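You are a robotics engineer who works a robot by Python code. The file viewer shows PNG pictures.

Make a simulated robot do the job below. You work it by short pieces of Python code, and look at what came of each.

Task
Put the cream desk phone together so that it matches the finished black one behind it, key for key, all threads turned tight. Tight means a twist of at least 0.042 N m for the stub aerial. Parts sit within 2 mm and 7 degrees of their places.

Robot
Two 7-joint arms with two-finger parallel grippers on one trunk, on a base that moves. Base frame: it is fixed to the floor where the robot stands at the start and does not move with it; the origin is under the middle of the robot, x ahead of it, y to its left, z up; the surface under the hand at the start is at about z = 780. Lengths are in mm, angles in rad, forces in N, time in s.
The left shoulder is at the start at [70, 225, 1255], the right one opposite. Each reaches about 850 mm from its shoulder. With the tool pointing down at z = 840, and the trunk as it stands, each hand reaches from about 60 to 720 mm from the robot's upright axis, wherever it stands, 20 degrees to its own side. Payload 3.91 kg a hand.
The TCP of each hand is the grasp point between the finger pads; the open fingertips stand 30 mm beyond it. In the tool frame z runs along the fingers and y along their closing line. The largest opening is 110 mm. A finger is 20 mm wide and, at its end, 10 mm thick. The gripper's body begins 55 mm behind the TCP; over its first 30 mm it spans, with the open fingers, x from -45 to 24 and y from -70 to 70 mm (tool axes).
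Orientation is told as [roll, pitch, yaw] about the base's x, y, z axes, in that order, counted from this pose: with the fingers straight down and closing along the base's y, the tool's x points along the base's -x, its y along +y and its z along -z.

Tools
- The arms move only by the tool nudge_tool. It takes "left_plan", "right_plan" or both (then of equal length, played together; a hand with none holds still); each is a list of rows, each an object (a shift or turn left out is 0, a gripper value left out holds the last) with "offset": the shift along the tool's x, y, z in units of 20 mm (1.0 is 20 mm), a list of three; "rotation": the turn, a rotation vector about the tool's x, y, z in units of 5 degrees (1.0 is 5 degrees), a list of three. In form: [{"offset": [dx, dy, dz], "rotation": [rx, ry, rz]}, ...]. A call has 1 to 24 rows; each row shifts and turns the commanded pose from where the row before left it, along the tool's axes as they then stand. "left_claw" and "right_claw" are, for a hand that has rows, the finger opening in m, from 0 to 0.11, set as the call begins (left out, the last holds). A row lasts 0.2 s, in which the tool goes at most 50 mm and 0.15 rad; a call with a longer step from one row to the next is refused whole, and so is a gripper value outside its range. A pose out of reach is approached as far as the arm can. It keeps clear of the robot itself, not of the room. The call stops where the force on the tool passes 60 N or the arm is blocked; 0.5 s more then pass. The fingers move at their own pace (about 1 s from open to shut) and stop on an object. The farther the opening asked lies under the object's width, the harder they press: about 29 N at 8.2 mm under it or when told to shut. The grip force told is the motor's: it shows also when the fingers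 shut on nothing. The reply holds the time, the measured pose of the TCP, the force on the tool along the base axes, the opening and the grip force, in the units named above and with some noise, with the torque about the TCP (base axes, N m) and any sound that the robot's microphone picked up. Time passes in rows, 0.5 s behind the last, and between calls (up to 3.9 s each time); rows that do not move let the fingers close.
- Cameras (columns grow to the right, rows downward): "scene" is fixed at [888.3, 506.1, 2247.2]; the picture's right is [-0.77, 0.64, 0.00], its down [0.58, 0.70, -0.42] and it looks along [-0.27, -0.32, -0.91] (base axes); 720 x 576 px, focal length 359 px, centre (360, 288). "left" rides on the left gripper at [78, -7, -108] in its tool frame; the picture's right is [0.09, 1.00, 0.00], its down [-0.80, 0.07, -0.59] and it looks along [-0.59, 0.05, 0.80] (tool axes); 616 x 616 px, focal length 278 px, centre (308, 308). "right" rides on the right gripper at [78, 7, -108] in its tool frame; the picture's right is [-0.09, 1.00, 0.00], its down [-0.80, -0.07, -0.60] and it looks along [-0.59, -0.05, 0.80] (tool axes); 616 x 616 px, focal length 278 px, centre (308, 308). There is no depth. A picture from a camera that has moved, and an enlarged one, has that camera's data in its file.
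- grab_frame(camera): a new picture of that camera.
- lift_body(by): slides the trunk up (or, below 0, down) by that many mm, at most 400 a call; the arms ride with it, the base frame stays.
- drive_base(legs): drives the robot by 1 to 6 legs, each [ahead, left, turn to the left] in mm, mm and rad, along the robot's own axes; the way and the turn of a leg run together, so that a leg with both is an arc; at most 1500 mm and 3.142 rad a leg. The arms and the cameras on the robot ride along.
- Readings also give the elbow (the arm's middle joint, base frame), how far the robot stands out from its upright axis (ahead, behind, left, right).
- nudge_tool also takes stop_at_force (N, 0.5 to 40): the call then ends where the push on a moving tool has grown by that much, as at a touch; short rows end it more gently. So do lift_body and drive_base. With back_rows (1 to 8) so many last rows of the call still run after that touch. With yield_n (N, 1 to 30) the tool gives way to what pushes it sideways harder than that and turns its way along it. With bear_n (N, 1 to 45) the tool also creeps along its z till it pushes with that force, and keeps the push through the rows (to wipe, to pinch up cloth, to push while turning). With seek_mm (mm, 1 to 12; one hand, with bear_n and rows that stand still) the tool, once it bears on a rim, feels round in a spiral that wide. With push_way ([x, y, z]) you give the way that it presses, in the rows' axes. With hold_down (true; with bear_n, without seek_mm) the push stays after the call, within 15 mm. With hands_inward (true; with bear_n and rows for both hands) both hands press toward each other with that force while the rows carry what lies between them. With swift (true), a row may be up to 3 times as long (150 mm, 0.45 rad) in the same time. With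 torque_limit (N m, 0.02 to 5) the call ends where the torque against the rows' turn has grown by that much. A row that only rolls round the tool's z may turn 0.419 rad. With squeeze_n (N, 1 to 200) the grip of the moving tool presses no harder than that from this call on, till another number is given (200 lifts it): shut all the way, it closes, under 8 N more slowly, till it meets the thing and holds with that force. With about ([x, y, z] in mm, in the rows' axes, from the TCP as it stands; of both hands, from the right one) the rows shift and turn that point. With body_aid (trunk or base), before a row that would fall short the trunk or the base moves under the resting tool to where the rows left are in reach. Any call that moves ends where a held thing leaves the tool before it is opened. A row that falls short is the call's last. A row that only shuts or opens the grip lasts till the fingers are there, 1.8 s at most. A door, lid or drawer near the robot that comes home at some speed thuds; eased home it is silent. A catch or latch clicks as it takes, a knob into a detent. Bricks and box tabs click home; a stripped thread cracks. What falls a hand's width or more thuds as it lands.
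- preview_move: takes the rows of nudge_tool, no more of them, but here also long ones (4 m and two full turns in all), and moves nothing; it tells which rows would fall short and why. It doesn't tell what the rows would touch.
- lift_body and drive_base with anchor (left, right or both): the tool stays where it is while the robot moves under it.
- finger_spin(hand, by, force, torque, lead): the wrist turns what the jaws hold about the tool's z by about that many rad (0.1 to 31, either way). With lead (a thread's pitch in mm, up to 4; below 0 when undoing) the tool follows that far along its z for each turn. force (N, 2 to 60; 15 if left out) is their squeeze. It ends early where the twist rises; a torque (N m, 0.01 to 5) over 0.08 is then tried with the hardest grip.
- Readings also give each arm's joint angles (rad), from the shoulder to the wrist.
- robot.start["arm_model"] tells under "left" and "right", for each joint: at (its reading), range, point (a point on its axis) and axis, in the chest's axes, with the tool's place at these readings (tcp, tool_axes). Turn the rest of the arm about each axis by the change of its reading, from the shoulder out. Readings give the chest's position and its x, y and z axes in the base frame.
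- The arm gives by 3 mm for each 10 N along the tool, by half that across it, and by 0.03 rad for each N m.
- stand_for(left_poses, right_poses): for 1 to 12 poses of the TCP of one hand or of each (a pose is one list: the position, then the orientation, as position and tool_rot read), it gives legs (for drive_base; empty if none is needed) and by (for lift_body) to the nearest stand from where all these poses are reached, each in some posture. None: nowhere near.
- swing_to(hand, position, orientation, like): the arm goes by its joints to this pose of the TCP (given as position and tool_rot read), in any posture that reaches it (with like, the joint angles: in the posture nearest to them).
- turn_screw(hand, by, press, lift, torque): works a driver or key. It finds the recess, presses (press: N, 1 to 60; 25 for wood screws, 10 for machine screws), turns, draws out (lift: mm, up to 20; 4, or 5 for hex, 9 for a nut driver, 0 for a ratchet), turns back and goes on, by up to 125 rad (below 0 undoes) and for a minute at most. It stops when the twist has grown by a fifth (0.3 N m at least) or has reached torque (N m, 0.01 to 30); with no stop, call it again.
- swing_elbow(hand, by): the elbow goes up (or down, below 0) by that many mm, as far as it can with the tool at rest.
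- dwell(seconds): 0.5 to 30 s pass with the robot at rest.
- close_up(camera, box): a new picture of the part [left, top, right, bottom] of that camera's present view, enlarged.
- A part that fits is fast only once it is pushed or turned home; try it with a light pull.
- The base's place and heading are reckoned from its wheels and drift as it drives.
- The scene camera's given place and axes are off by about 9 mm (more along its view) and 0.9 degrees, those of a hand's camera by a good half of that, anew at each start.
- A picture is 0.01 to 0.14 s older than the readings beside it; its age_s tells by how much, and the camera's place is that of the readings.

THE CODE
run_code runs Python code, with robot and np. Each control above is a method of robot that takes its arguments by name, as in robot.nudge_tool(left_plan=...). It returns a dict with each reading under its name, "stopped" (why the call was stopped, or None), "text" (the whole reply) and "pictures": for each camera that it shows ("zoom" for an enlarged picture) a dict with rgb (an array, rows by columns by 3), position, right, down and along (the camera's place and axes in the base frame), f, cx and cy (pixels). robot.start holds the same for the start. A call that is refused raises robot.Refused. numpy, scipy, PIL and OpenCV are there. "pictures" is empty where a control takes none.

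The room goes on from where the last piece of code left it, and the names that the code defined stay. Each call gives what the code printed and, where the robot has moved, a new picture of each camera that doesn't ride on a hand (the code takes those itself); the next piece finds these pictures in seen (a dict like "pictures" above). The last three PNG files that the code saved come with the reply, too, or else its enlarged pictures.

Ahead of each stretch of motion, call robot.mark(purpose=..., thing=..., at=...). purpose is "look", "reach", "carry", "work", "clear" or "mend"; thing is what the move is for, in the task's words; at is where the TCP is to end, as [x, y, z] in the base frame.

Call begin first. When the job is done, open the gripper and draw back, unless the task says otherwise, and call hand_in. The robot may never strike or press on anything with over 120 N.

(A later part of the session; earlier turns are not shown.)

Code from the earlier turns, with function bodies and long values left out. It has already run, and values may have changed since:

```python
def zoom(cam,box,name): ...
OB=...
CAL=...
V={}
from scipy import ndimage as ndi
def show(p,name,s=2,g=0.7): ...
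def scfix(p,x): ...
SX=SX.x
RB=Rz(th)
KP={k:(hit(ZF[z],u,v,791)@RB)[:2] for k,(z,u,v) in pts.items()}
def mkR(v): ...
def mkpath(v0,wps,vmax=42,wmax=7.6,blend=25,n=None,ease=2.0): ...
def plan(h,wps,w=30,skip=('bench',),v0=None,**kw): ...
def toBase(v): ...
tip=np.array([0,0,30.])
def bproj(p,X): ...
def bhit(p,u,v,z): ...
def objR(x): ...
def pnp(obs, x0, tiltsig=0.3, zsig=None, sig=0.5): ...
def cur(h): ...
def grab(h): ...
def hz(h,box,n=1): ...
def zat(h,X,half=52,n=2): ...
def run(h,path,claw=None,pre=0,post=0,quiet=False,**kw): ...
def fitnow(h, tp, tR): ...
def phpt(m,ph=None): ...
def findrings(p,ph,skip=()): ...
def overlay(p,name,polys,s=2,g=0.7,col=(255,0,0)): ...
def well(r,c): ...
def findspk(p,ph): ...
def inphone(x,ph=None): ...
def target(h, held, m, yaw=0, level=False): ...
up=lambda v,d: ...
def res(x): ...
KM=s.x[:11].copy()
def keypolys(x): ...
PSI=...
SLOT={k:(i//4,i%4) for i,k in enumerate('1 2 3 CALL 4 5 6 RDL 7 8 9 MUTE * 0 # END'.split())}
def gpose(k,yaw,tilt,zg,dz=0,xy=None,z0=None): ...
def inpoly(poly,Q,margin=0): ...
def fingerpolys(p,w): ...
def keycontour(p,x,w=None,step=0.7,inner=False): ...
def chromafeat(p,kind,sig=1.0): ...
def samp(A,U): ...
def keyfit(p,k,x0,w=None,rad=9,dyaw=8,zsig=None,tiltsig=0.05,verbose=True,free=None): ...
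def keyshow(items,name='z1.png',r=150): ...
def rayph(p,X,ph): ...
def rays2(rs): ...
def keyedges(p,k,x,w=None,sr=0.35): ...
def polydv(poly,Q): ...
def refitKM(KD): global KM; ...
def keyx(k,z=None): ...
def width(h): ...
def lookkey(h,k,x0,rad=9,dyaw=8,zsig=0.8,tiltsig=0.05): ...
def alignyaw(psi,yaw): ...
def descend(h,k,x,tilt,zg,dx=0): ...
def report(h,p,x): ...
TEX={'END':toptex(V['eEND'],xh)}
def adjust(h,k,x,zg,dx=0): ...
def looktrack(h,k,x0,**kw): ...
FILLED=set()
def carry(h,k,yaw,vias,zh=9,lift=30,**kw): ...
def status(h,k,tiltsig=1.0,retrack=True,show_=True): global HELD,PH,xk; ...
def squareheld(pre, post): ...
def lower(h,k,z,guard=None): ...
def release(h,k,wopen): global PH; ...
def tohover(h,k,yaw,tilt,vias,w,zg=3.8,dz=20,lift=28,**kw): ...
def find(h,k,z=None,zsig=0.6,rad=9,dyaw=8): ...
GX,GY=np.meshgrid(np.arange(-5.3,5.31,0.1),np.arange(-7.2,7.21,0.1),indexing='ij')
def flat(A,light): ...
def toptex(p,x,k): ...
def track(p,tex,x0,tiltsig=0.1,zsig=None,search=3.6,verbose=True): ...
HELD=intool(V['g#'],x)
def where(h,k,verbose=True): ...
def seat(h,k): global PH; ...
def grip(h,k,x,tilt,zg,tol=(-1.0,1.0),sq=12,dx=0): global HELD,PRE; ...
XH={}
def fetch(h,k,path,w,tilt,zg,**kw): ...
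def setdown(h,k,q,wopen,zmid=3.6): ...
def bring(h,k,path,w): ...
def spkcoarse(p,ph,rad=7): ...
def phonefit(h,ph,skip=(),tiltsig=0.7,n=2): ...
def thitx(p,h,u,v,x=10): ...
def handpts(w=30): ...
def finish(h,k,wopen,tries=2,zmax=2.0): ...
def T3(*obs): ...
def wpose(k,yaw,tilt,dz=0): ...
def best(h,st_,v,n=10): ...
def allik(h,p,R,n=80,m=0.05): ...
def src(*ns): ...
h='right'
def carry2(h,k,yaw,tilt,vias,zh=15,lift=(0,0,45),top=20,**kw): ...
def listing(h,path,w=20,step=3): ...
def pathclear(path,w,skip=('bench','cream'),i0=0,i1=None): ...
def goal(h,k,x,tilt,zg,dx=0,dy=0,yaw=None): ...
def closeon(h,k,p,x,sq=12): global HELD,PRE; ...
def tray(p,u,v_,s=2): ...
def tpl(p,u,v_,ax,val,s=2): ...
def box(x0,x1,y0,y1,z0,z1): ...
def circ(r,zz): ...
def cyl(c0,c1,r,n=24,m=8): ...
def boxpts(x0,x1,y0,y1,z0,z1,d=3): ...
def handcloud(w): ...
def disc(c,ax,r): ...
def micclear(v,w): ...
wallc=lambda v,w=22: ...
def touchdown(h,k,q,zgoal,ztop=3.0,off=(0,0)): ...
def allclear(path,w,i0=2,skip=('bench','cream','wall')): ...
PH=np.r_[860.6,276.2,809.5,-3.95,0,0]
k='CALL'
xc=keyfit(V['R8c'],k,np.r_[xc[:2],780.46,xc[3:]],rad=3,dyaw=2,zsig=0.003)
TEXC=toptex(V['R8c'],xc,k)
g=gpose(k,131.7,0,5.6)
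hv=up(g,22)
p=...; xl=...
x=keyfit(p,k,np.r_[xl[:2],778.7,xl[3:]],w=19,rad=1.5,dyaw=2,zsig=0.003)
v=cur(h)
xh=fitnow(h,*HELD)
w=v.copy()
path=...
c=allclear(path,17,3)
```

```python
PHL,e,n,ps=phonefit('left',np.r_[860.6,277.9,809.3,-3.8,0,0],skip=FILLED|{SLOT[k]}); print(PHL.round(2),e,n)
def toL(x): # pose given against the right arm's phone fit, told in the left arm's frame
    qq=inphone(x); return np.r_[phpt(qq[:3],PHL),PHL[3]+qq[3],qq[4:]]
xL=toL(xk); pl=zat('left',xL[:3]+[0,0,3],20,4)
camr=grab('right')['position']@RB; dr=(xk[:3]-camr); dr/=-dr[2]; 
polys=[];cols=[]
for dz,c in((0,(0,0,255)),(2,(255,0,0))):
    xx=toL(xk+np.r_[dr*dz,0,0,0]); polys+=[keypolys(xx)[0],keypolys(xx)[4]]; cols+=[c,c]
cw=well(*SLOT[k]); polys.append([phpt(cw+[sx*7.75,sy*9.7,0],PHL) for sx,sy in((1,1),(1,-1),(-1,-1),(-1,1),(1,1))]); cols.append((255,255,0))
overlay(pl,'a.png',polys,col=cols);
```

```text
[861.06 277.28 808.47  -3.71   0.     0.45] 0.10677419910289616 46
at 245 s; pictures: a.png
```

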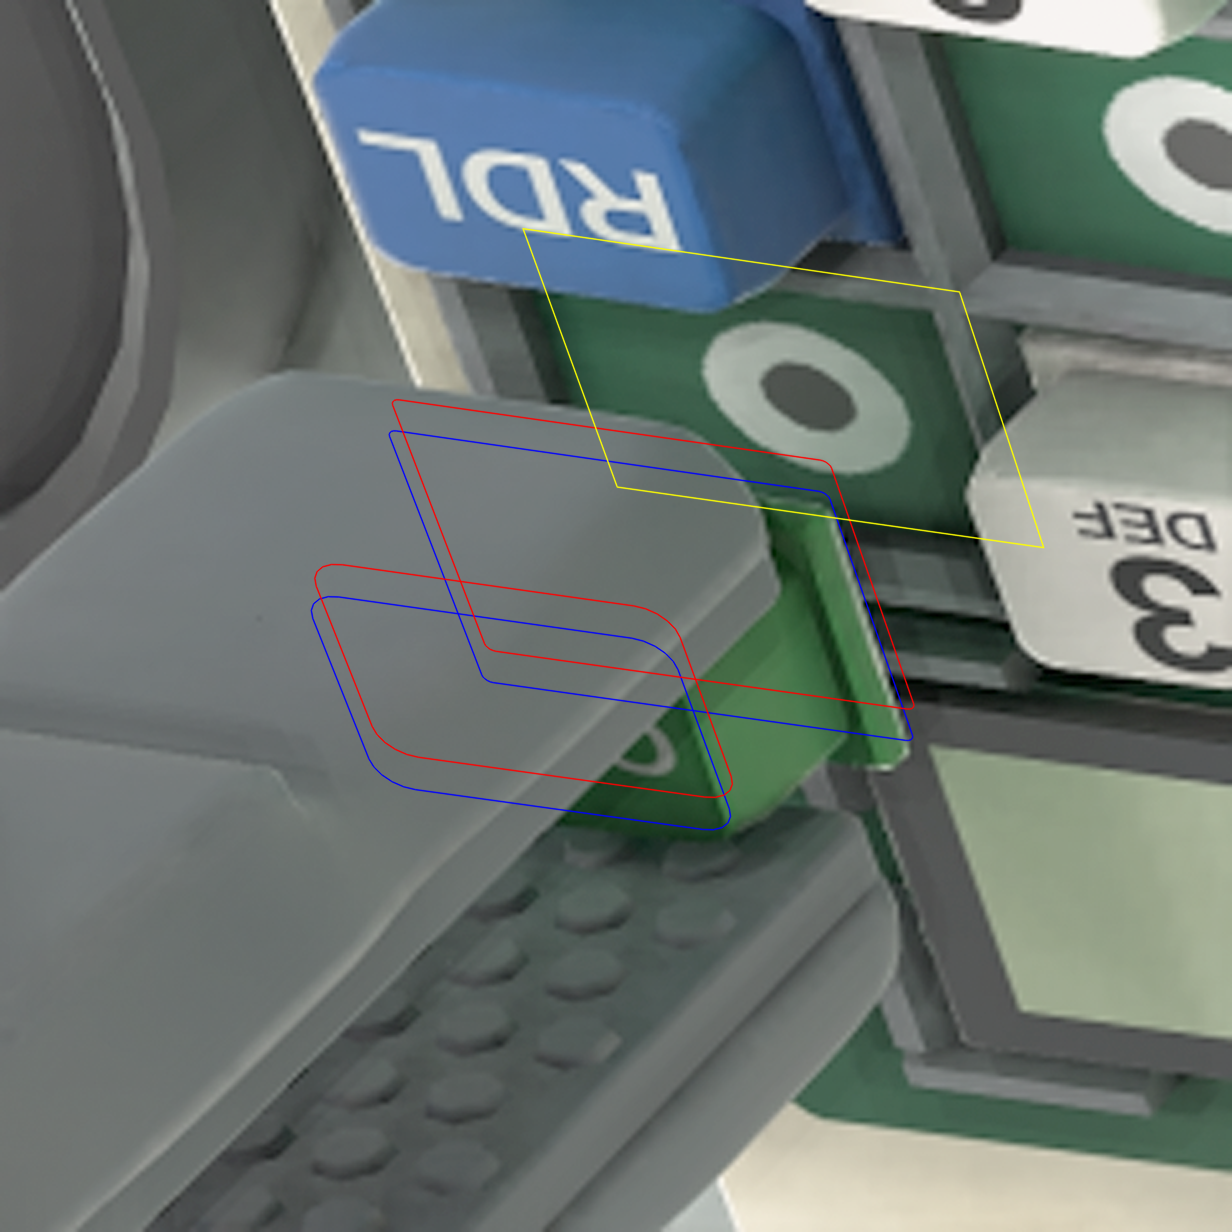

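```python
v=cur(h); Rt=mkR(v)
def r2l(X): return phpt(objR(PH).T@(X-PH[:3]),PHL)
polys=[];cols=[]
for dz,c in((0,(0,0,255)),(2,(255,0,0))):
  for s in(-1,1):
    polys.append([r2l(v[:3]+Rt@np.array([sx*10,s*6.8,zz-dz])) for sx,zz in((1,10),(1,30),(-1,30),(-1,10))]); cols.append(c)
overlay(pl,'a.png',polys,col=cols); print(tip, CAL['right']['c'],CAL['left']['c'])
```

```text
[ 0.  0. 30.] [  79.42526877    5.46196547 -110.34133428] [  77.13476091  -10.97353076 -109.68960142]
at 245 s; pictures: a.png
```

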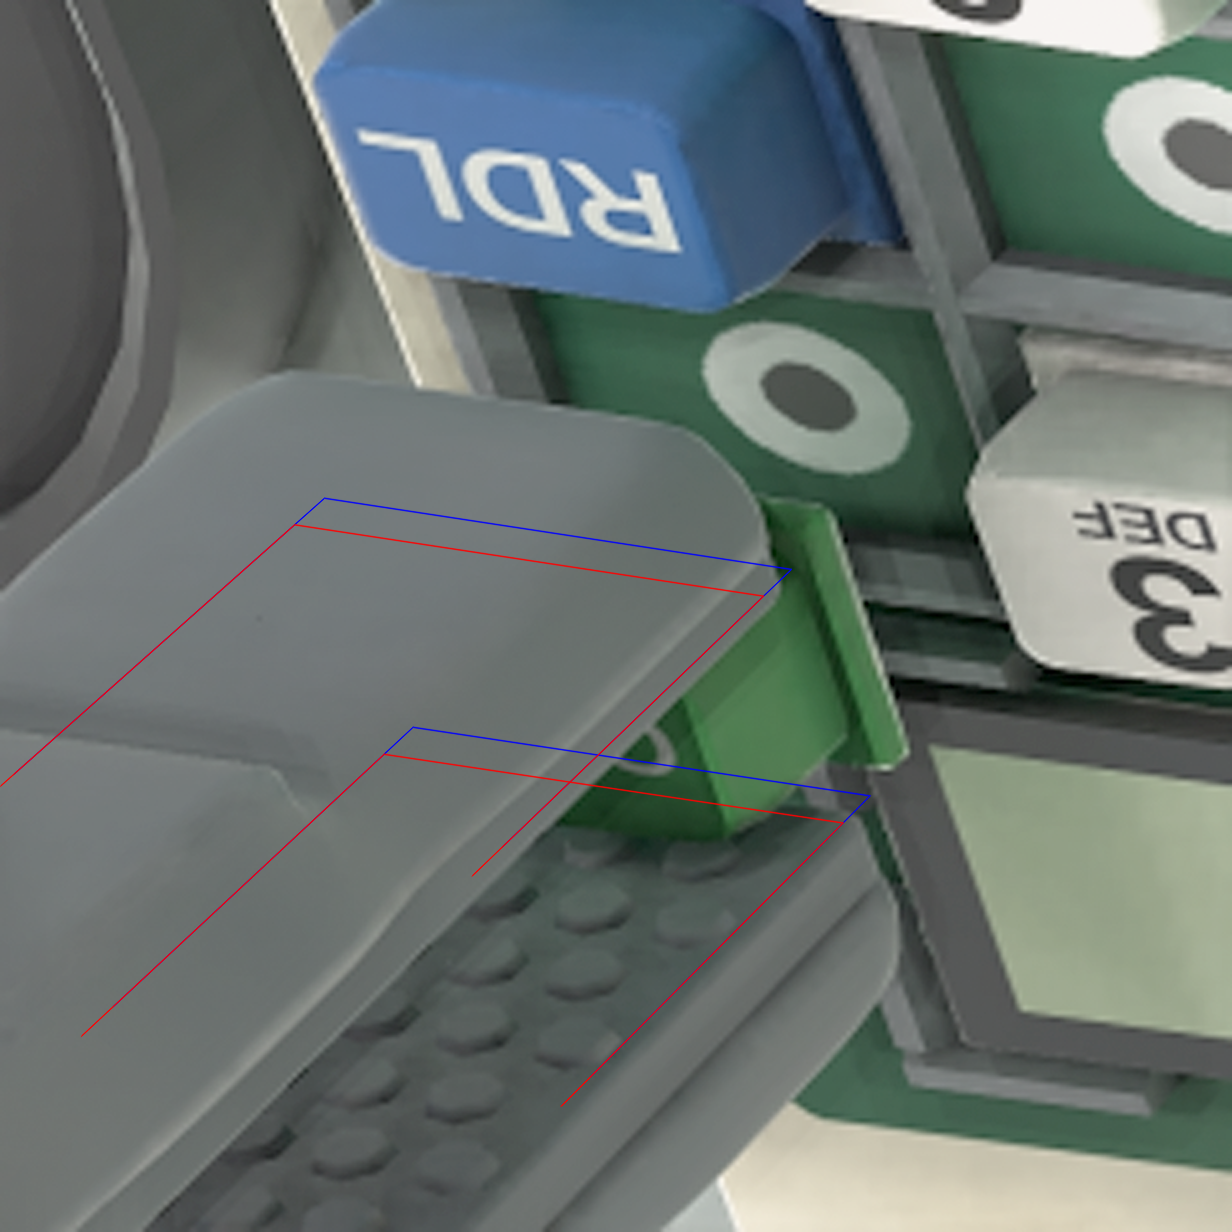

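```python
def shallow(h,k,ztip,wopen,tol=0.55,tries=3,auto=True):
    # lower till the (computed) fingertips stand at ztip over the board, centre, then let the key slip the last bit
    v=cur(h); zk=ztip-(HELD[0][2]-30)
    w=target(h,HELD,well(*SLOT[k])+[0,0,zk+0.6])
    if abs(w[3]-v[3])<0.6: w[3]=v[3]
    print('  lower',(w-v)[:4].round(2)); r=run(h,mkpath(v,[np.r_[w[:2],w[2]+0.5*(v[2]-w[2]),w[3:]],w],vmax=5,blend=2),post=1,quiet=True)
    for i in range(tries+1):
        q=status(h,k,retrack=False); print('   F',r[h+'_force'])
        if np.abs(q[:2]).max()<tol and q[2]<zk+1.0 or i==tries: break
        v=cur(h); w=target(h,HELD,well(*SLOT[k])+[0,0,min(q[2],zk+0.2)]); w[3]=v[3]; w[:3]=v[:3]+(w-v)[:3]*0.85; print('  trim',(w-v)[:3].round(2)); r=run(h,mkpath(v,[w],n=1),post=1,quiet=True)
    ok=np.abs(q[:2]).max()<0.75 and q[2]<zk+1.2
    if ok and auto: release(h,k,wopen)
    return ok
print(shallow(h,k,9.5,16.5,auto=False))
xL=toL(xk); pl=zat('left',xL[:3]+[0,0,3],20,4); overlay(pl,'a.png',[keypolys(xL)[0],keypolys(xL)[4],[phpt(cw+[sx*7.75,sy*9.7,0],PHL) for sx,sy in((1,1),(1,-1),(-1,-1),(-1,1),(1,1))]],col=[(0,0,255),(0,0,255),(255,255,0)]);
```

```text
lower [ 0.17 -3.38 -9.54  0.  ]
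  phone [858.9 276.9 810.5  -3.8  -0.5  -0.2] e=0.38 n=23 | key-well [ 1.96 -1.79  5.39 -0.11  0.68  0.09] ncc=0.00 held [-0.36 -0.07 34.44] low tip 9.80
   F [-0.6, -0.1, -0.1]
  trim [-1.56  1.63 -0.13]
  phone [858.6 277.6 811.1  -3.8  -0.5  -0.2] e=0.38 n=23 | key-well [ 0.85 -1.08  4.52 -0.11  0.7   0.08] ncc=0.00 held [-0.36 -0.07 34.44] low tip 8.92
   F [0.4, -0.8, 2.9]
  trim [-0.66  0.96 -0.01]
  phone [858.5 278.1 811.   -3.8  -0.5  -0.2] e=0.37 n=23 | key-well [ 0.58 -0.89  4.61 -0.13  0.68  0.06] ncc=0.00 held [-0.36 -0.07 34.44] low tip 9.03
   F [1.7, -1.0, 1.9]
  trim [-0.45  0.79 -0.01]
  phone [859.  278.2 811.1  -3.9  -0.5  -0.2] e=0.37 n=23 | key-well [-0.12 -0.6   4.52 -0.09  0.68  0.06] ncc=0.00 held [-0.36 -0.07 34.44] low tip 8.93
   F [1.4, -2.1, 2.4]
True
at 247 s; pictures: scene, z1.png, a.png
```

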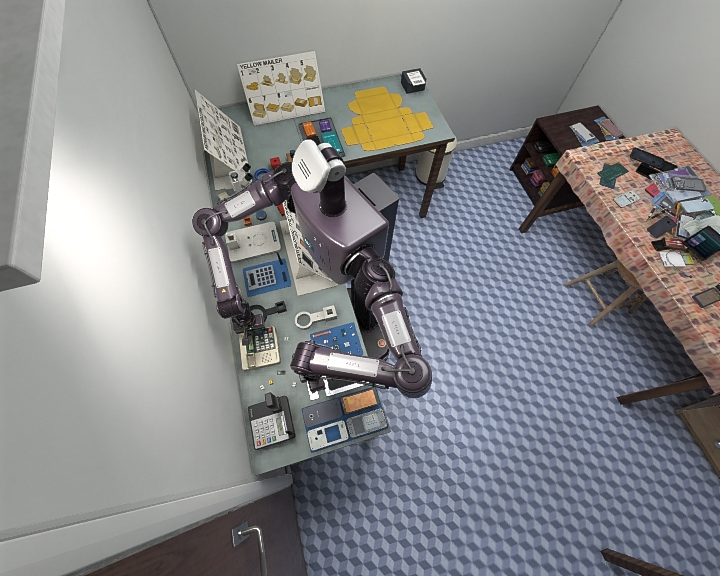

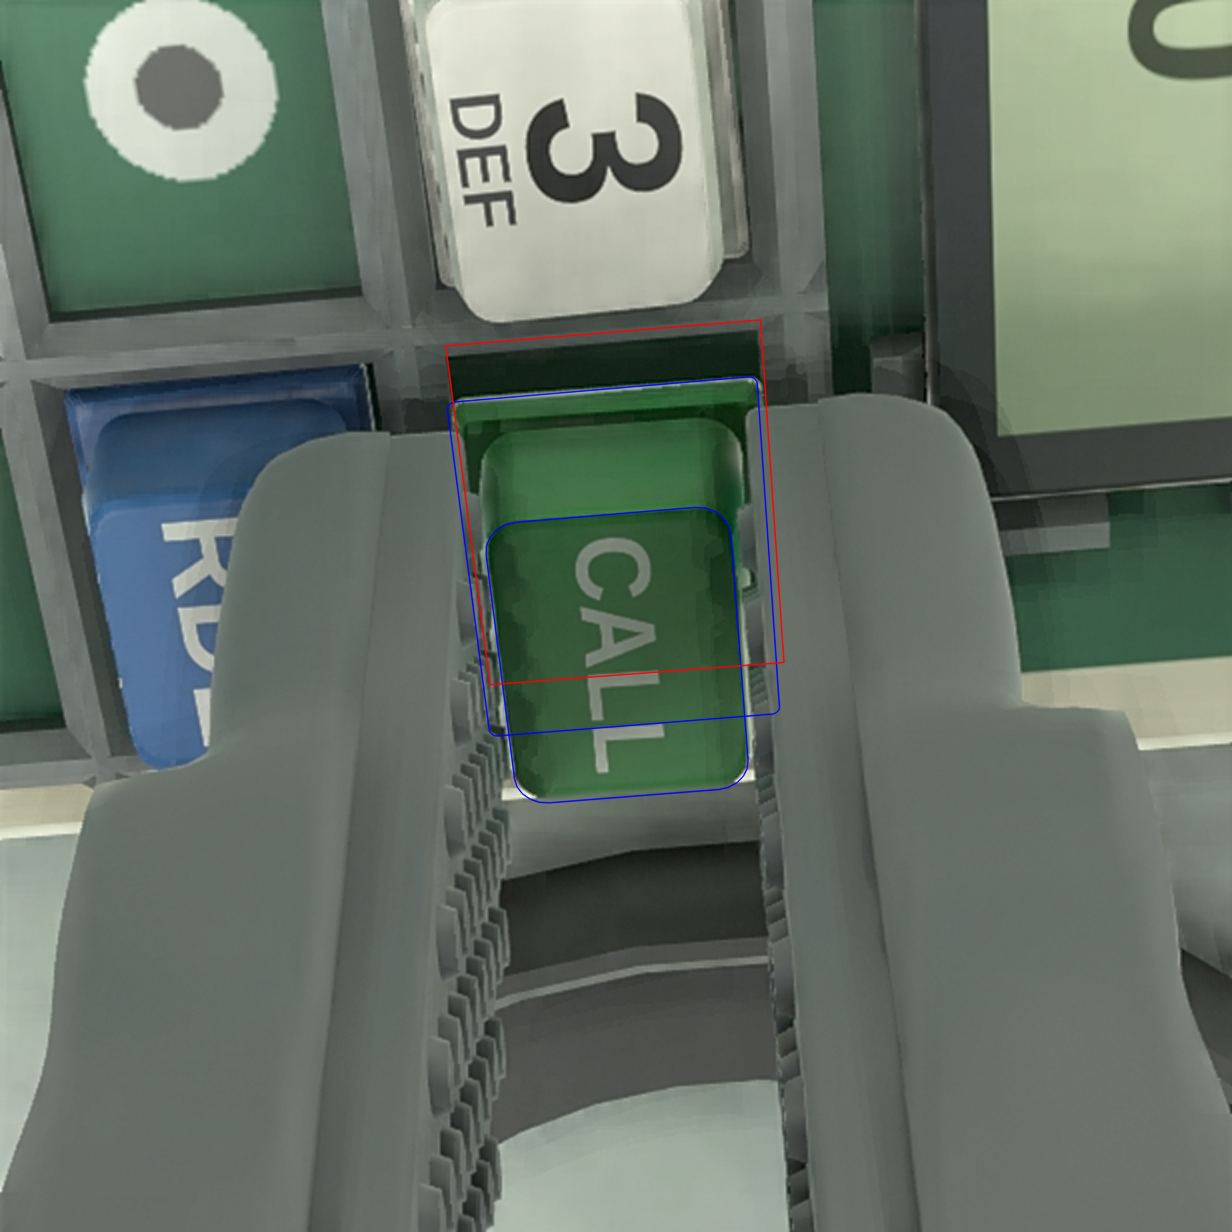

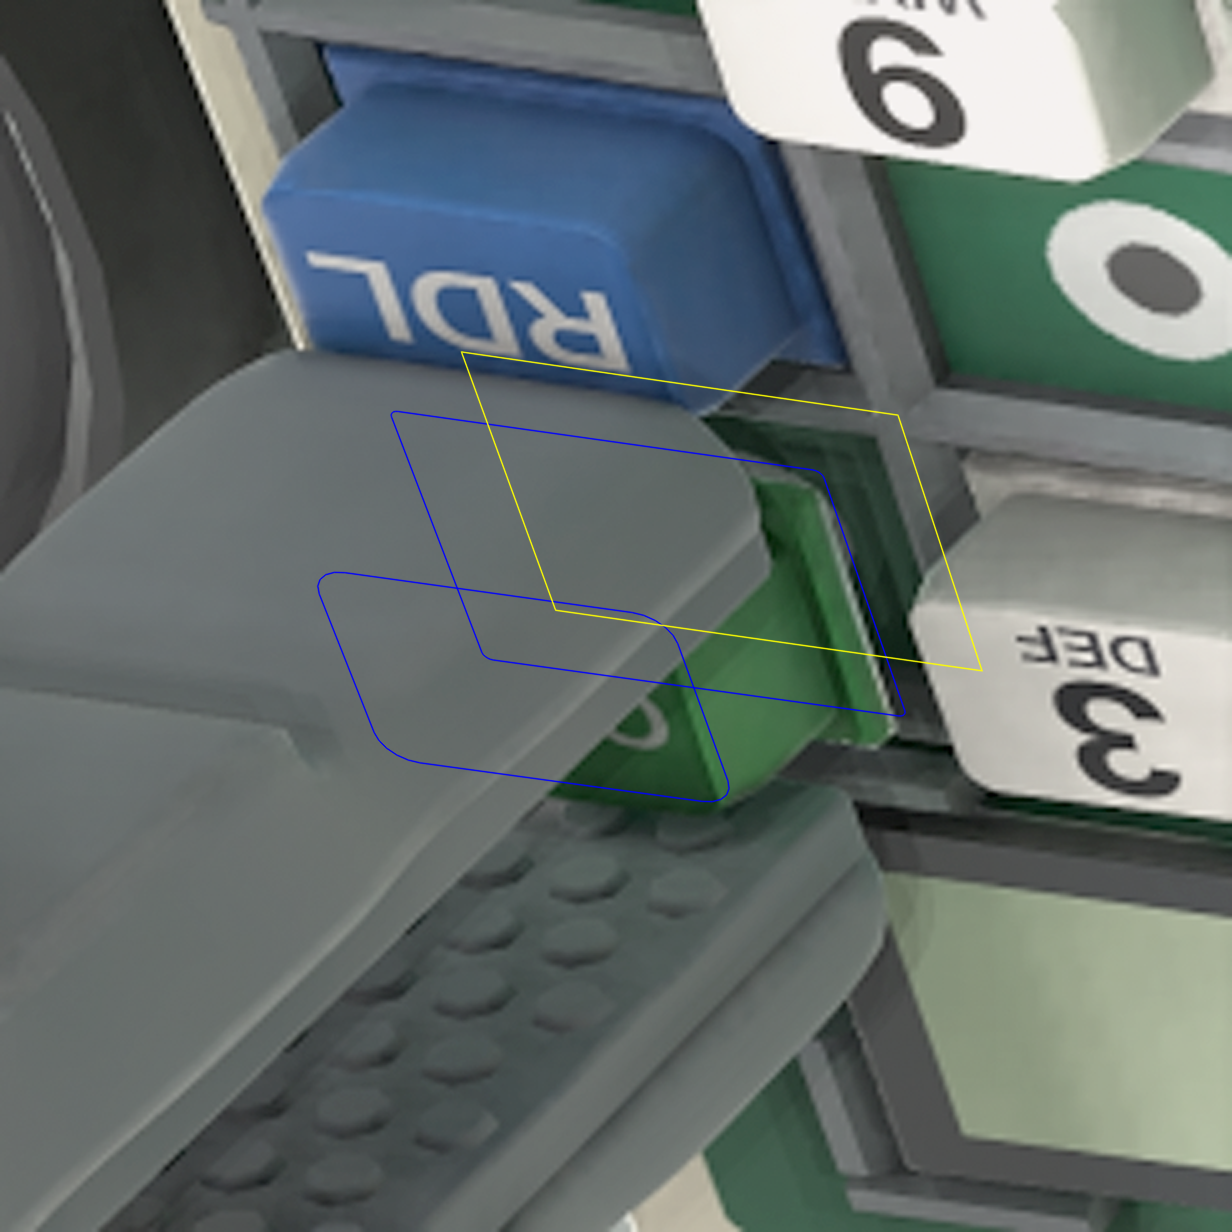

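```python
v=cur(h); r=run(h,mkpath(v,[up(v,1.2)],n=1),post=2,quiet=True); print(r[h+'_mean force']); q=status(h,k,retrack=False)
if np.abs(q[:2]).max()<0.75 and r[h+'_mean force'][2]<1.2: release(h,k,16.5)
```

```text
[0.17, 0.47, 0.19]
  phone [860.7 277.1 811.7  -3.9  -0.6  -0.3] e=0.37 n=24 | key-well [-1.73  0.29  4.77 -0.04  0.77  0.14] ncc=0.00 held [-0.36 -0.07 34.44] low tip 9.17
at 248 s; pictures: scene, z1.png
```

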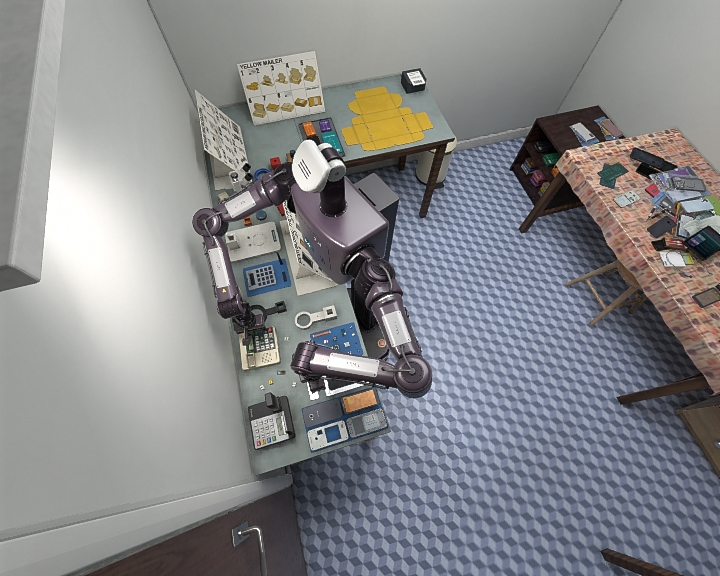

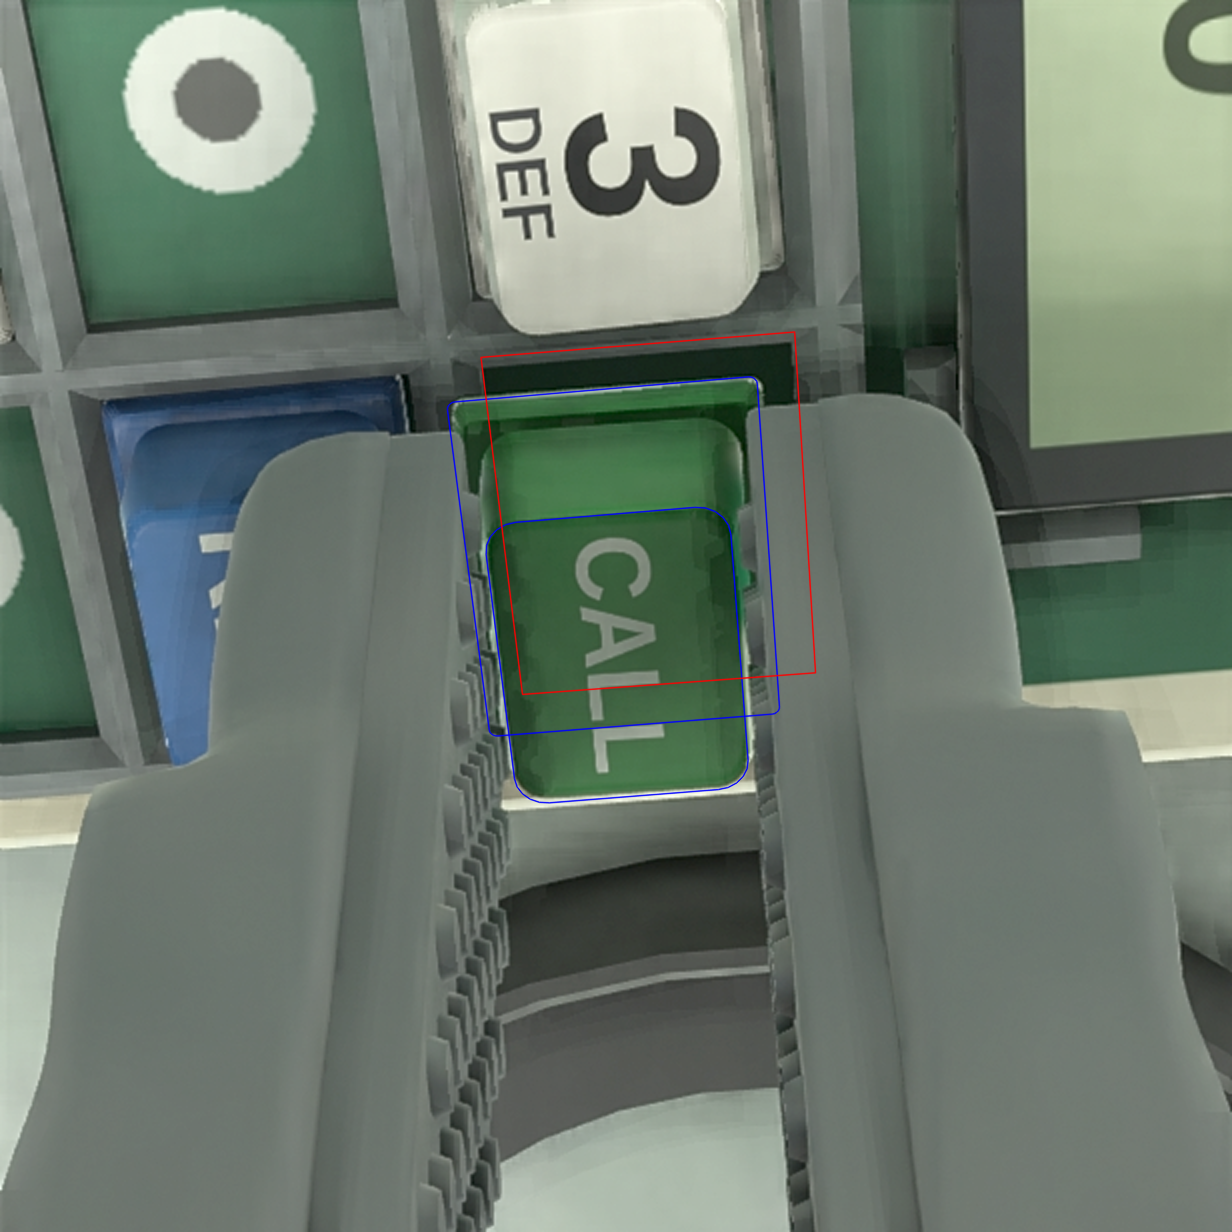

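```python
def trim(h,k,zk,tol=0.65,tries=3,gain=0.8,q=None):
    for i in range(tries):
        v=cur(h); w=target(h,HELD,well(*SLOT[k])+[0,0,zk]); w[3]=v[3]; w[:3]=v[:3]+(w-v)[:3]*gain; print('  trim',(w-v)[:3].round(2)); r=run(h,mkpath(v,[w],n=1),post=2,quiet=True)
        q=status(h,k,retrack=False); F=r[h+'_mean force']; print('   F',F)
        if np.abs(q[:2]).max()<tol and F[2]<1.2 and q[2]<zk+1.0: return True
    return False
if trim(h,k,5.2,tries=2): release(h,k,16.5)
```

```text
trim [ 1.36 -0.32  0.36]
  phone [860.1 276.9 810.7  -3.8  -0.6  -0.3] e=0.36 n=24 | key-well [ 0.24  0.1   6.08 -0.11  0.74  0.15] ncc=0.00 held [-0.36 -0.07 34.44] low tip 10.47
   F [-0.02, -0.23, 0.28]
  [right] t=249.5 stop=None est=[886.8 241.2 851.7 265.7   0.   -0.2] dev=[ 1.  -0.1  0.1 -0.   0.1 -0.1] w=17.2 grip=0.1 F=[-0.46, 0.15, 0.34] q=[ 1.36  0.28 -1.98  1.45 -1.08 -0.14 -1.54] elbow=[ 884.  -12. 1255.] {"right joints allow a turn about the tool's z of": [4.712, -1.745]}
  CALL: [ 0.05 -0.77 -0.89 -0.08] ncc=0.995 per mm down [-0.06 -0.56]; at z=0: [ 0.11 -0.27]
at 250 s; pictures: scene, z1.png
```

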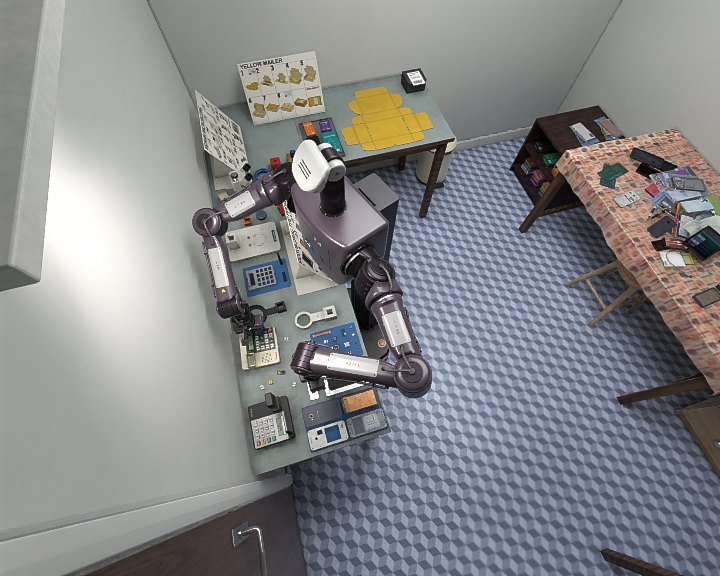

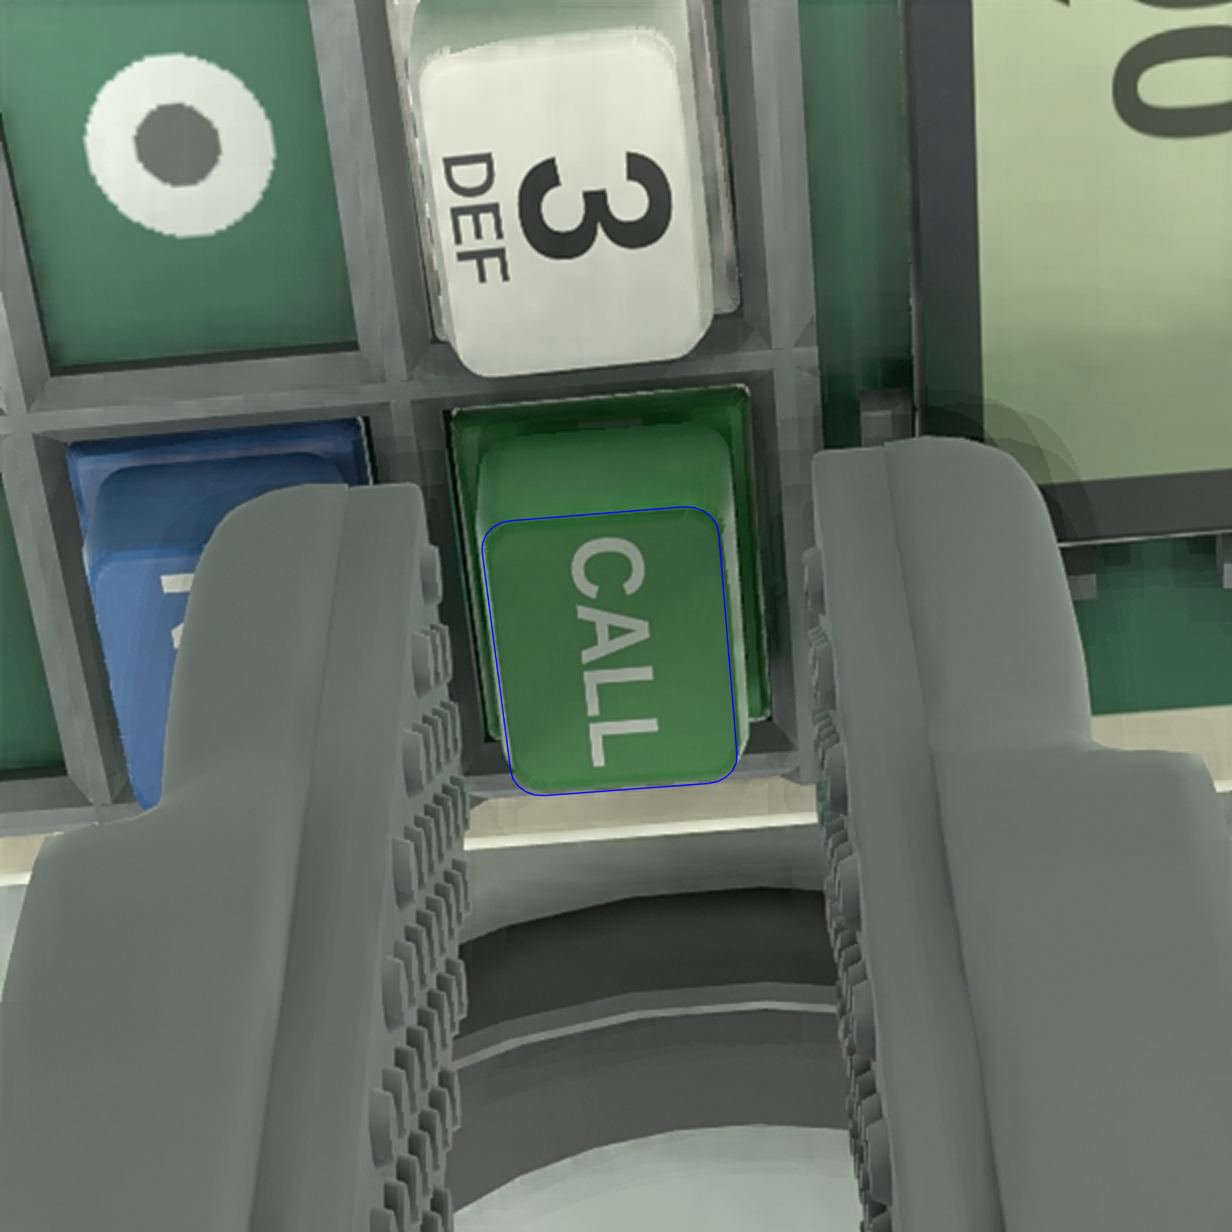

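```python
KAT={v:k for k,v in SLOT.items()}; KOFF={}
def findlabels(p,ph,rad=2.4,thr=0.9):
    out=[]; R=objR(ph); nz=lambda a:(a-a.mean(-1,keepdims=True))/(a.std(-1,keepdims=True)+1e-6)
    for rc in FILLED:
        k=KAT[rc]
        if k not in TEX: continue
        tex=TEX[k]; c=well(*rc)+[0,0,0.7]+KOFF.get(k,0); ppm=p['f']/np.linalg.norm(p['position']@RB-phpt(c,ph))
        m=ndi.binary_dilation(tex['m'],iterations=2)&(np.abs(GX)<5.2)&(np.abs(GY)<7.0); m[1::2]=False; m[:,1::2]=False
        T=nz(samp(ndi.gaussian_filter(tex['G'],0.22*tex['ppm']),tex['U'][m])/tex['bg'][m]); G=ndi.gaussian_filter(p['rgb'].astype(float)[...,tex['ch']],0.2*ppm); M=tex['M'][m]+c
        U0=bproj(p,M@R.T+ph[:3])
        if U0.min()<4 or U0.max()>G.shape[0]-4: continue
        d0=np.zeros(3)
        for rr,st in((rad,0.3),(0.3,0.05)):
            g=np.arange(-rr,rr+1e-6,st); d=np.array([[a,b,0] for a in g for b in g])+d0
            sc=(nz(samp(G,bproj(p,(M[None]+d[:,None])@R.T+ph[:3])))*T).mean(1); d0=d[sc.argmax()]
        if sc.max()>thr: top=c+[0,0,KM[10]]; out.append((p,top,bproj(p,phpt(top+d0,ph)))); LAB[k]=(d0.round(2),round(sc.max(),3))
    return out
LAB={}
_phonefit0=phonefit
def phonefit(h,ph,skip=(),tiltsig=0.5,n=2):
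    pr=zat(h,phpt([0,0,0],ph),125,n); ps=zat(h,phpt([0,77,0],ph),95,n); x=np.array(ph,float); LAB.clear()
    o=findlabels(pr,x,rad=5.4,thr=0.85)
    if len(o)>=3: x,e=pnp(o,np.r_[x[:4],0,0],tiltsig=0.1,zsig=3)
    else: print('  few labels'); return _phonefit0(h,ph,skip,tiltsig,n)
    ol=findlabels(pr,x,rad=1.2)
    for it in range(2):
        o1=ol+findrings(pr,x,skip); o2=findspk(ps,x); o=o1*3+o2; x,e=pnp(o,np.r_[x[:4],0,0],tiltsig=tiltsig,sig=1.0)
        R=objR(x); er=np.array([np.linalg.norm(bproj(p,R@m+x[:3])-uv) for p,m,uv in o]); o=[a for a,b in zip(o,er) if b<3.0]
        x,e=pnp(o,np.r_[x[:4],0,0],tiltsig=tiltsig,sig=1.0)
    return x,e,(len(o1),len(o2)),[pr,ps]
for hh,p0 in(('right',PH),('left',PHL)):
    x0,e,n,ps=_phonefit0(hh,p0,skip=FILLED); LAB.clear(); findlabels(ps[0],x0); print(hh,'old',x0.round(2),e,n); print(LAB)
    x1,e,n,_=phonefit(hh,p0+[3,-3,1,0,0,0],skip=FILLED); print(hh,'new',x1.round(2),e,n)
```

```text
right old [859.56 276.52 810.46  -3.83  -0.53  -0.26] 0.35957387752605 25
{'2': (array([-0.15,  0.15,  0.  ]), np.float64(0.987)), '8': (array([-0.  , -0.35,  0.  ]), np.float64(0.99)), '1': (array([ 0.05, -0.35,  0.  ]), np.float64(0.986)), 'CALL': (array([0.15, 0.1 , 0.  ]), np.float64(0.938)), '7': (array([ 0.35, -0.05,  0.  ]), np.float64(0.969)), '*': (array([-0.1,  0.1,  0. ]), np.float64(0.97)), '3': (array([-0.05,  0.1 ,  0.  ]), np.float64(0.962)), 'END': (array([ 0.45, -0.05,  0.  ]), np.float64(0.962)), '9': (array([ 0.4, -0.3,  0. ]), np.float64(0.988)), '4': (array([0.45, 0.05, 0.  ]), np.float64(0.993)), '#': (array([0.4, 0.1, 0. ]), np.float64(0.988))}
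right new [859.6  276.48 810.31  -3.85  -0.25   0.01] 0.7966475560734467 (15, 21)
left old [861.2  277.34 808.31  -3.7   -0.02   0.47] 0.10090510188428962 46
{'2': (array([-0.2 ,  0.15,  0.  ]), np.float64(0.927)), '8': (array([-0.2 , -0.35,  0.  ]), np.float64(0.95)), '1': (array([-0.15, -0.1 ,  0.  ]), np.float64(0.911)), '7': (array([-0. ,  0.2,  0. ]), np.float64(0.936)), '*': (array([-0.35,  0.3 ,  0.  ]), np.float64(0.913)), 'END': (array([ 0.45, -0.55,  0.  ]), np.float64(0.917)), '9': (array([ 0.3 , -0.55,  0.  ]), np.float64(0.939)), '4': (array([0.15, 0.3 , 0.  ]), np.float64(0.936)), '#': (array([ 0.3, -0.1,  0. ]), np.float64(0.934)), 'RDL': (array([-0.05, -0.4 ,  0.  ]), np.float64(0.904))}
left new [860.97 277.38 808.66  -3.86   0.1    0.14] 0.2569835917477113 (12, 45)
at 250 s; pictures: 1209_zoom.png, 1210_zoom.png, 1211_zoom.png
```

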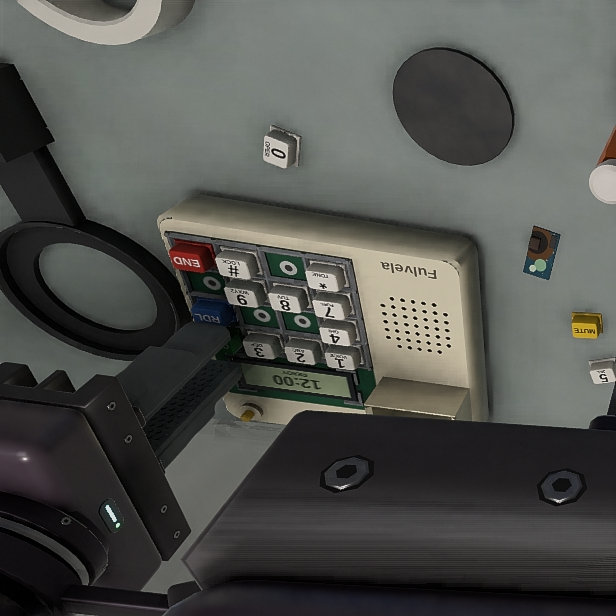

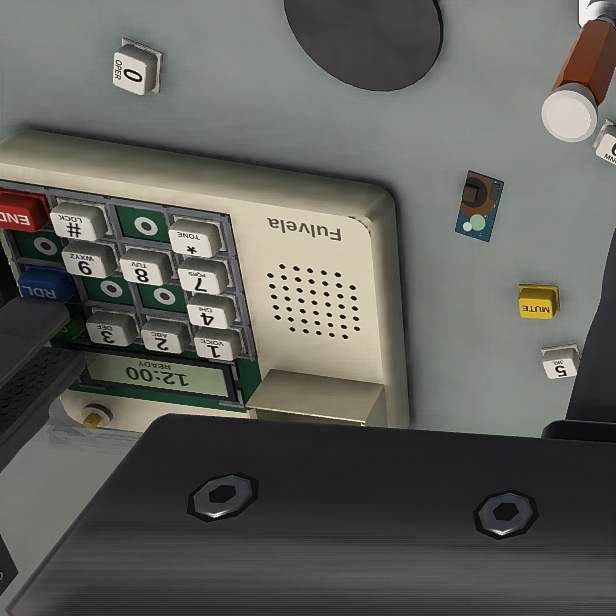

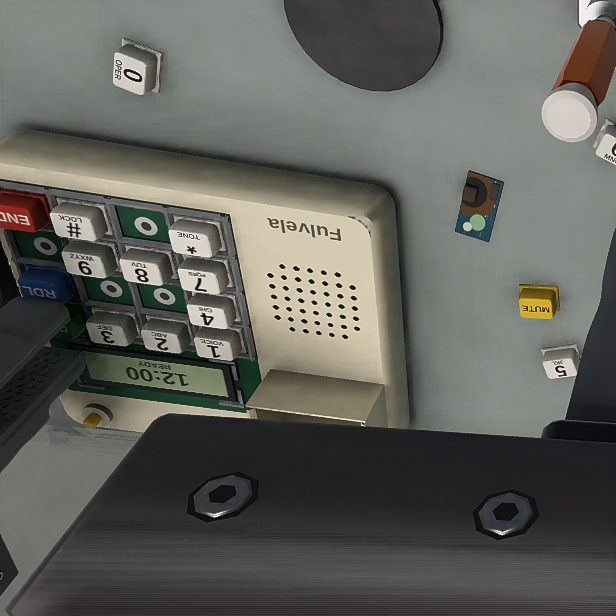

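```python
KOFF={k_:np.r_[a,0.] for k_,a in {'2':(-.18,.15),'8':(-.1,-.35),'1':(-.05,-.25),'CALL':(.1,.05),'7':(.2,.05),'*':(-.22,.2),'3':(-.1,.1),'END':(.4,-.25),'9':(.33,-.4),'4':(.3,.15),'#':(.33,0),'RDL':(-.05,-.3)}.items()}
PHR=PH.copy(); its=[]
for kk,xy in (('0',(776.8,288.5)),('MUTE',(875.2,444.8)),('5',(911.7,456.4)),('6',(787,484))):
    KP[kk]=np.array(xy); pz=zat('left',np.r_[KP[kk],785],18,3); xx=keyfit(pz,kk,keyx(kk),w=22,rad=7,dyaw=10,zsig=0.005); its.append((pz,xx)); KP[kk]=xx[:2].copy(); PSI[kk]=xx[3]
keyshow(its,'b.png',r=170)
V['L8']=grab('left'); zs=scfix(zoom('scene',[240,375,305,455],'a.png'),SX); show(V['Rp2z'],'c.png')
```

```text
key 0: [775.45 290.5  779.8   70.07   0.03   0.09] n=134/149 med=0.069mm
  key MUTE: [873.6  448.8  779.8    2.27   0.01  -0.42] n=143/145 med=0.116mm
  key 5: [909.78 459.8  779.8   16.71  -0.    -0.  ] n=48/48 med=0.035mm
  key 6: [786.61 485.49 779.8  156.11   1.95  -0.  ] n=140/141 med=0.040mm
at 250 s; pictures: a.png, c.png
```

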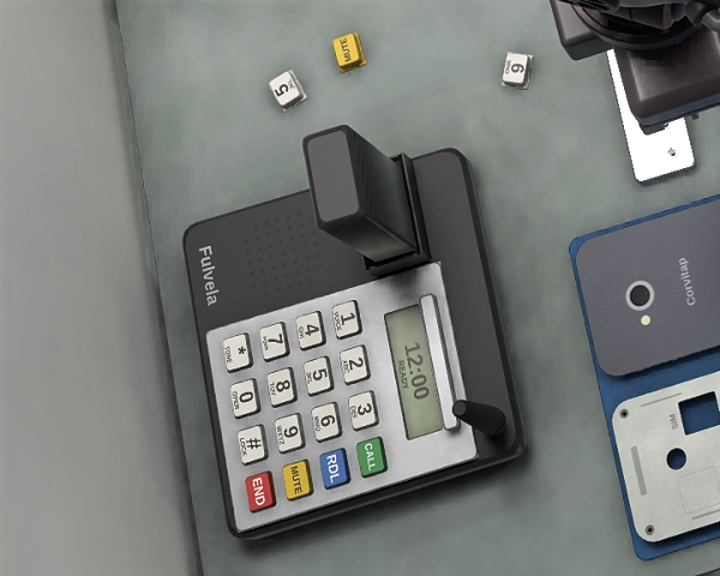

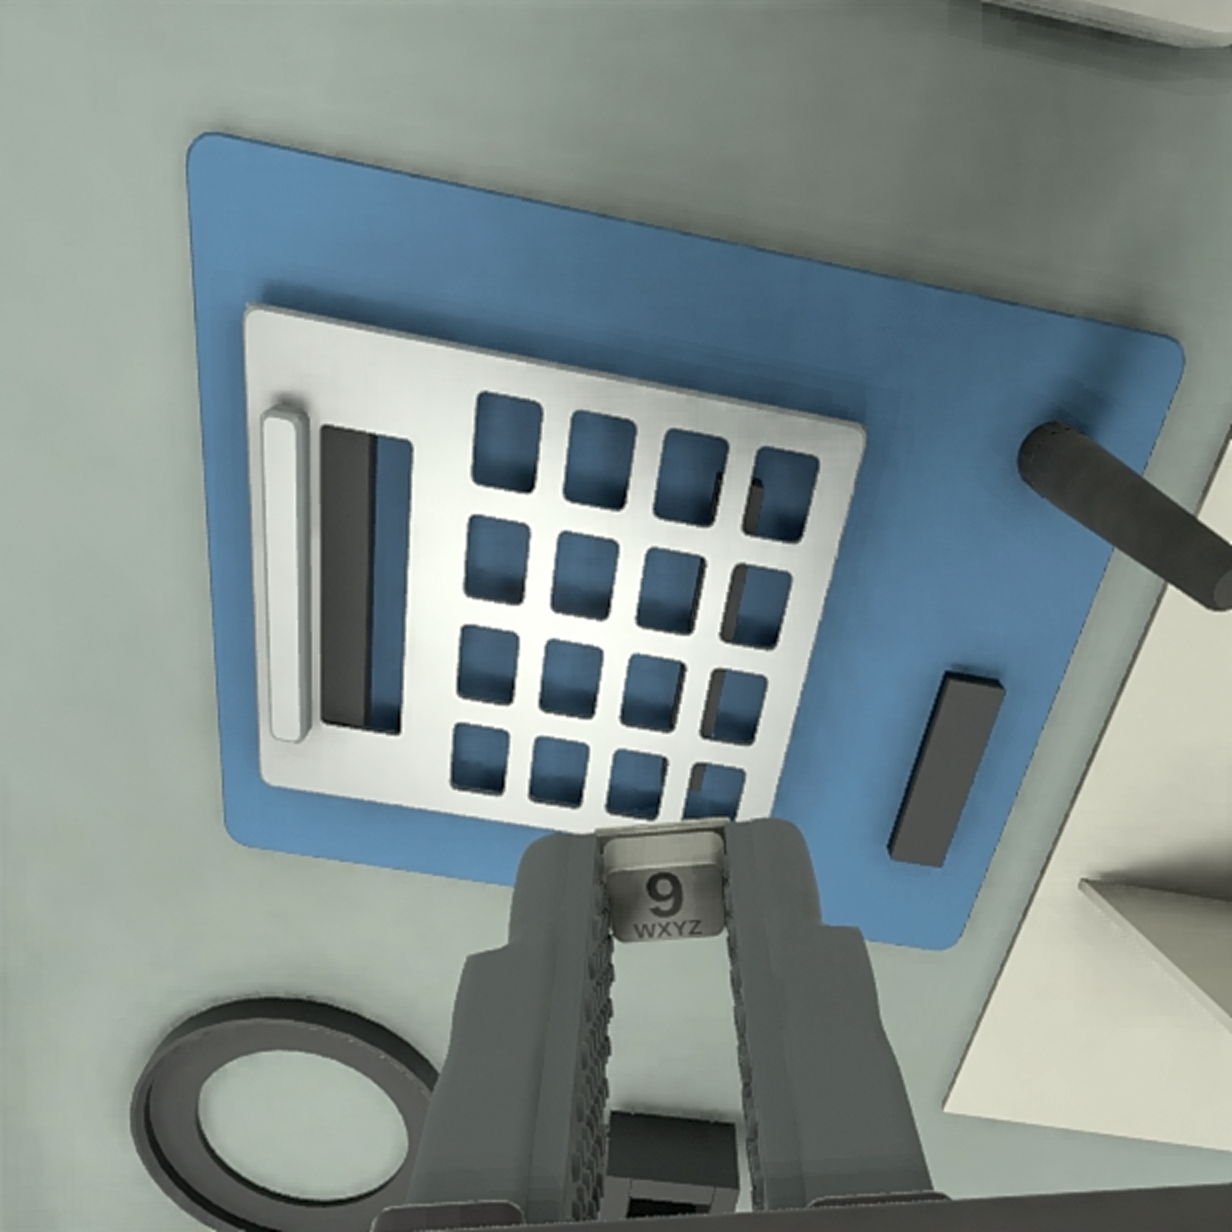

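```python
for uv in [(303,137),(345,124),(365,210),(325,225)]: print('blackhs',bhit(zs,*uv,950).round(0))
print('5',bhit(zs,285,88,789).round(0),'MUTE',bhit(zs,348,49,789).round(0))
def holecentres(p,x,sx=6.5,sy=8.6,skip=()):
    # centres of the plate's key holes, by their rims in the plate's top plane
    G=ndi.gaussian_filter(p['rgb'].astype(float)[...,0],0.7); R=objR(x); out=[]; sz=[]
    for r_ in range(4):
        for c_ in range(4):
            c=well(r_,c_); e=[]
            for ax,s,half in((0,1,sx),(0,-1,sx),(1,1,sy),(1,-1,sy)):
                t=np.arange(half-2.6,half+2.6,0.05); u=np.linspace(-3.5,3.5,11); M=np.zeros((len(t),len(u),3)); M[...,ax]=s*t[:,None]; M[...,1-ax]=u[None]
                U=bproj(p,(M+c)@R.T+x[:3])
                if U.min()<2 or U.max()>G.shape[0]-2: break
                pr=samp(G,U).mean(1); gr=ndi.gaussian_filter1d(np.gradient(pr),2); i=gr.argmax()
                if pr[-1]-pr[:i+1].min()<25 or i in(0,len(t)-1): break
                e.append(t[i])
            if len(e)==4 and (r_,c_) not in skip: out.append((p,c,bproj(p,R@(c+[(e[0]-e[1])/2,(e[2]-e[3])/2,0])+x[:3]))); sz.append((e[0]+e[1],e[2]+e[3]))
    return out,np.array(sz)
P=V['Rp2z']; ob={(0,3):(507,441),(0,0):(480,758),(3,3):(783,494),(2,0):(637,784),(1,2):(584,575)}
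xp,e=pnp([(P,well(*k_),np.array(v_)/2) for k_,v_ in ob.items()],np.r_[806,-20,797,0]); 
for it in range(2): o,sz=holecentres(P,xp,skip=[(3,0)]); xp,e=pnp(o,xp[:4],tiltsig=0.5)
print('plate',xp.round(2),e,len(o),sz.mean(0),sz.std(0))
ip=lambda p,x,u,v_,dz=0:(objR(x).T@(bhit(p,u/2,v_/2,x[2]+dz)-x[:3])).round(1)
for nm,uv in [('corner far -b',(245,308)),('corner near -b',(867,428)),('corner far +b',(260,783)),('edge +b',(500,820)),('edge -b',(560,366)),('edge near',(815,650)),('edge far',(252,550)),('win',(320,424)),('win',(413,439)),('win',(401,736)),('win',(320,725))]: print(nm,ip(P,xp,*uv))
for dz in (4,6,8): print(dz,[ip(P,xp,*uv,dz) for uv in [(261,412),(298,418),(272,738),(302,742)]])
XPL=xp.copy()
```

```text
blackhs [869. 528. 950.]
blackhs [848. 528. 950.]
blackhs [847. 570. 950.]
blackhs [866. 572. 950.]
5 [904. 464. 789.] MUTE [867. 452. 789.]
plate [808.23 -25.01 794.51  -0.72  -0.02   0.28] 0.08927350388784366 15 [13.38666667 17.37333333] [0.04268749 0.04027682]
corner far -b [ 79.6 -49.1   0.2]
corner near -b [-42.6 -49.7   0.3]
corner far +b [80.1 49.4 -0.3]
edge +b [22.2 49.2 -0.2]
edge -b [ 19.4 -49.9   0.2]
edge near [-43.6  -4.7   0. ]
edge far [80.  -4.7 -0. ]
win [ 65.6 -31.6   0.1]
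win [ 47.1 -32.    0.1]
win [47.1 31.6 -0.2]
win [65.8 32.1 -0.2]
4 [array([ 76.1, -32.5,   4.1]), array([ 69. , -32.6,   4.1]), array([75.8, 35.4,  3.8]), array([69. , 35.2,  3.8])]
6 [array([ 75.5, -32.8,   6.1]), array([ 68.5, -33. ,   6.1]), array([75.3, 34.5,  5.8]), array([68.5, 34.3,  5.8])]
8 [array([ 75. , -33.2,   8.1]), array([ 68. , -33.4,   8.1]), array([74.7, 33.6,  7.8]), array([68. , 33.4,  7.8])]
at 250 s; pictures: none, as the robot has not moved
```

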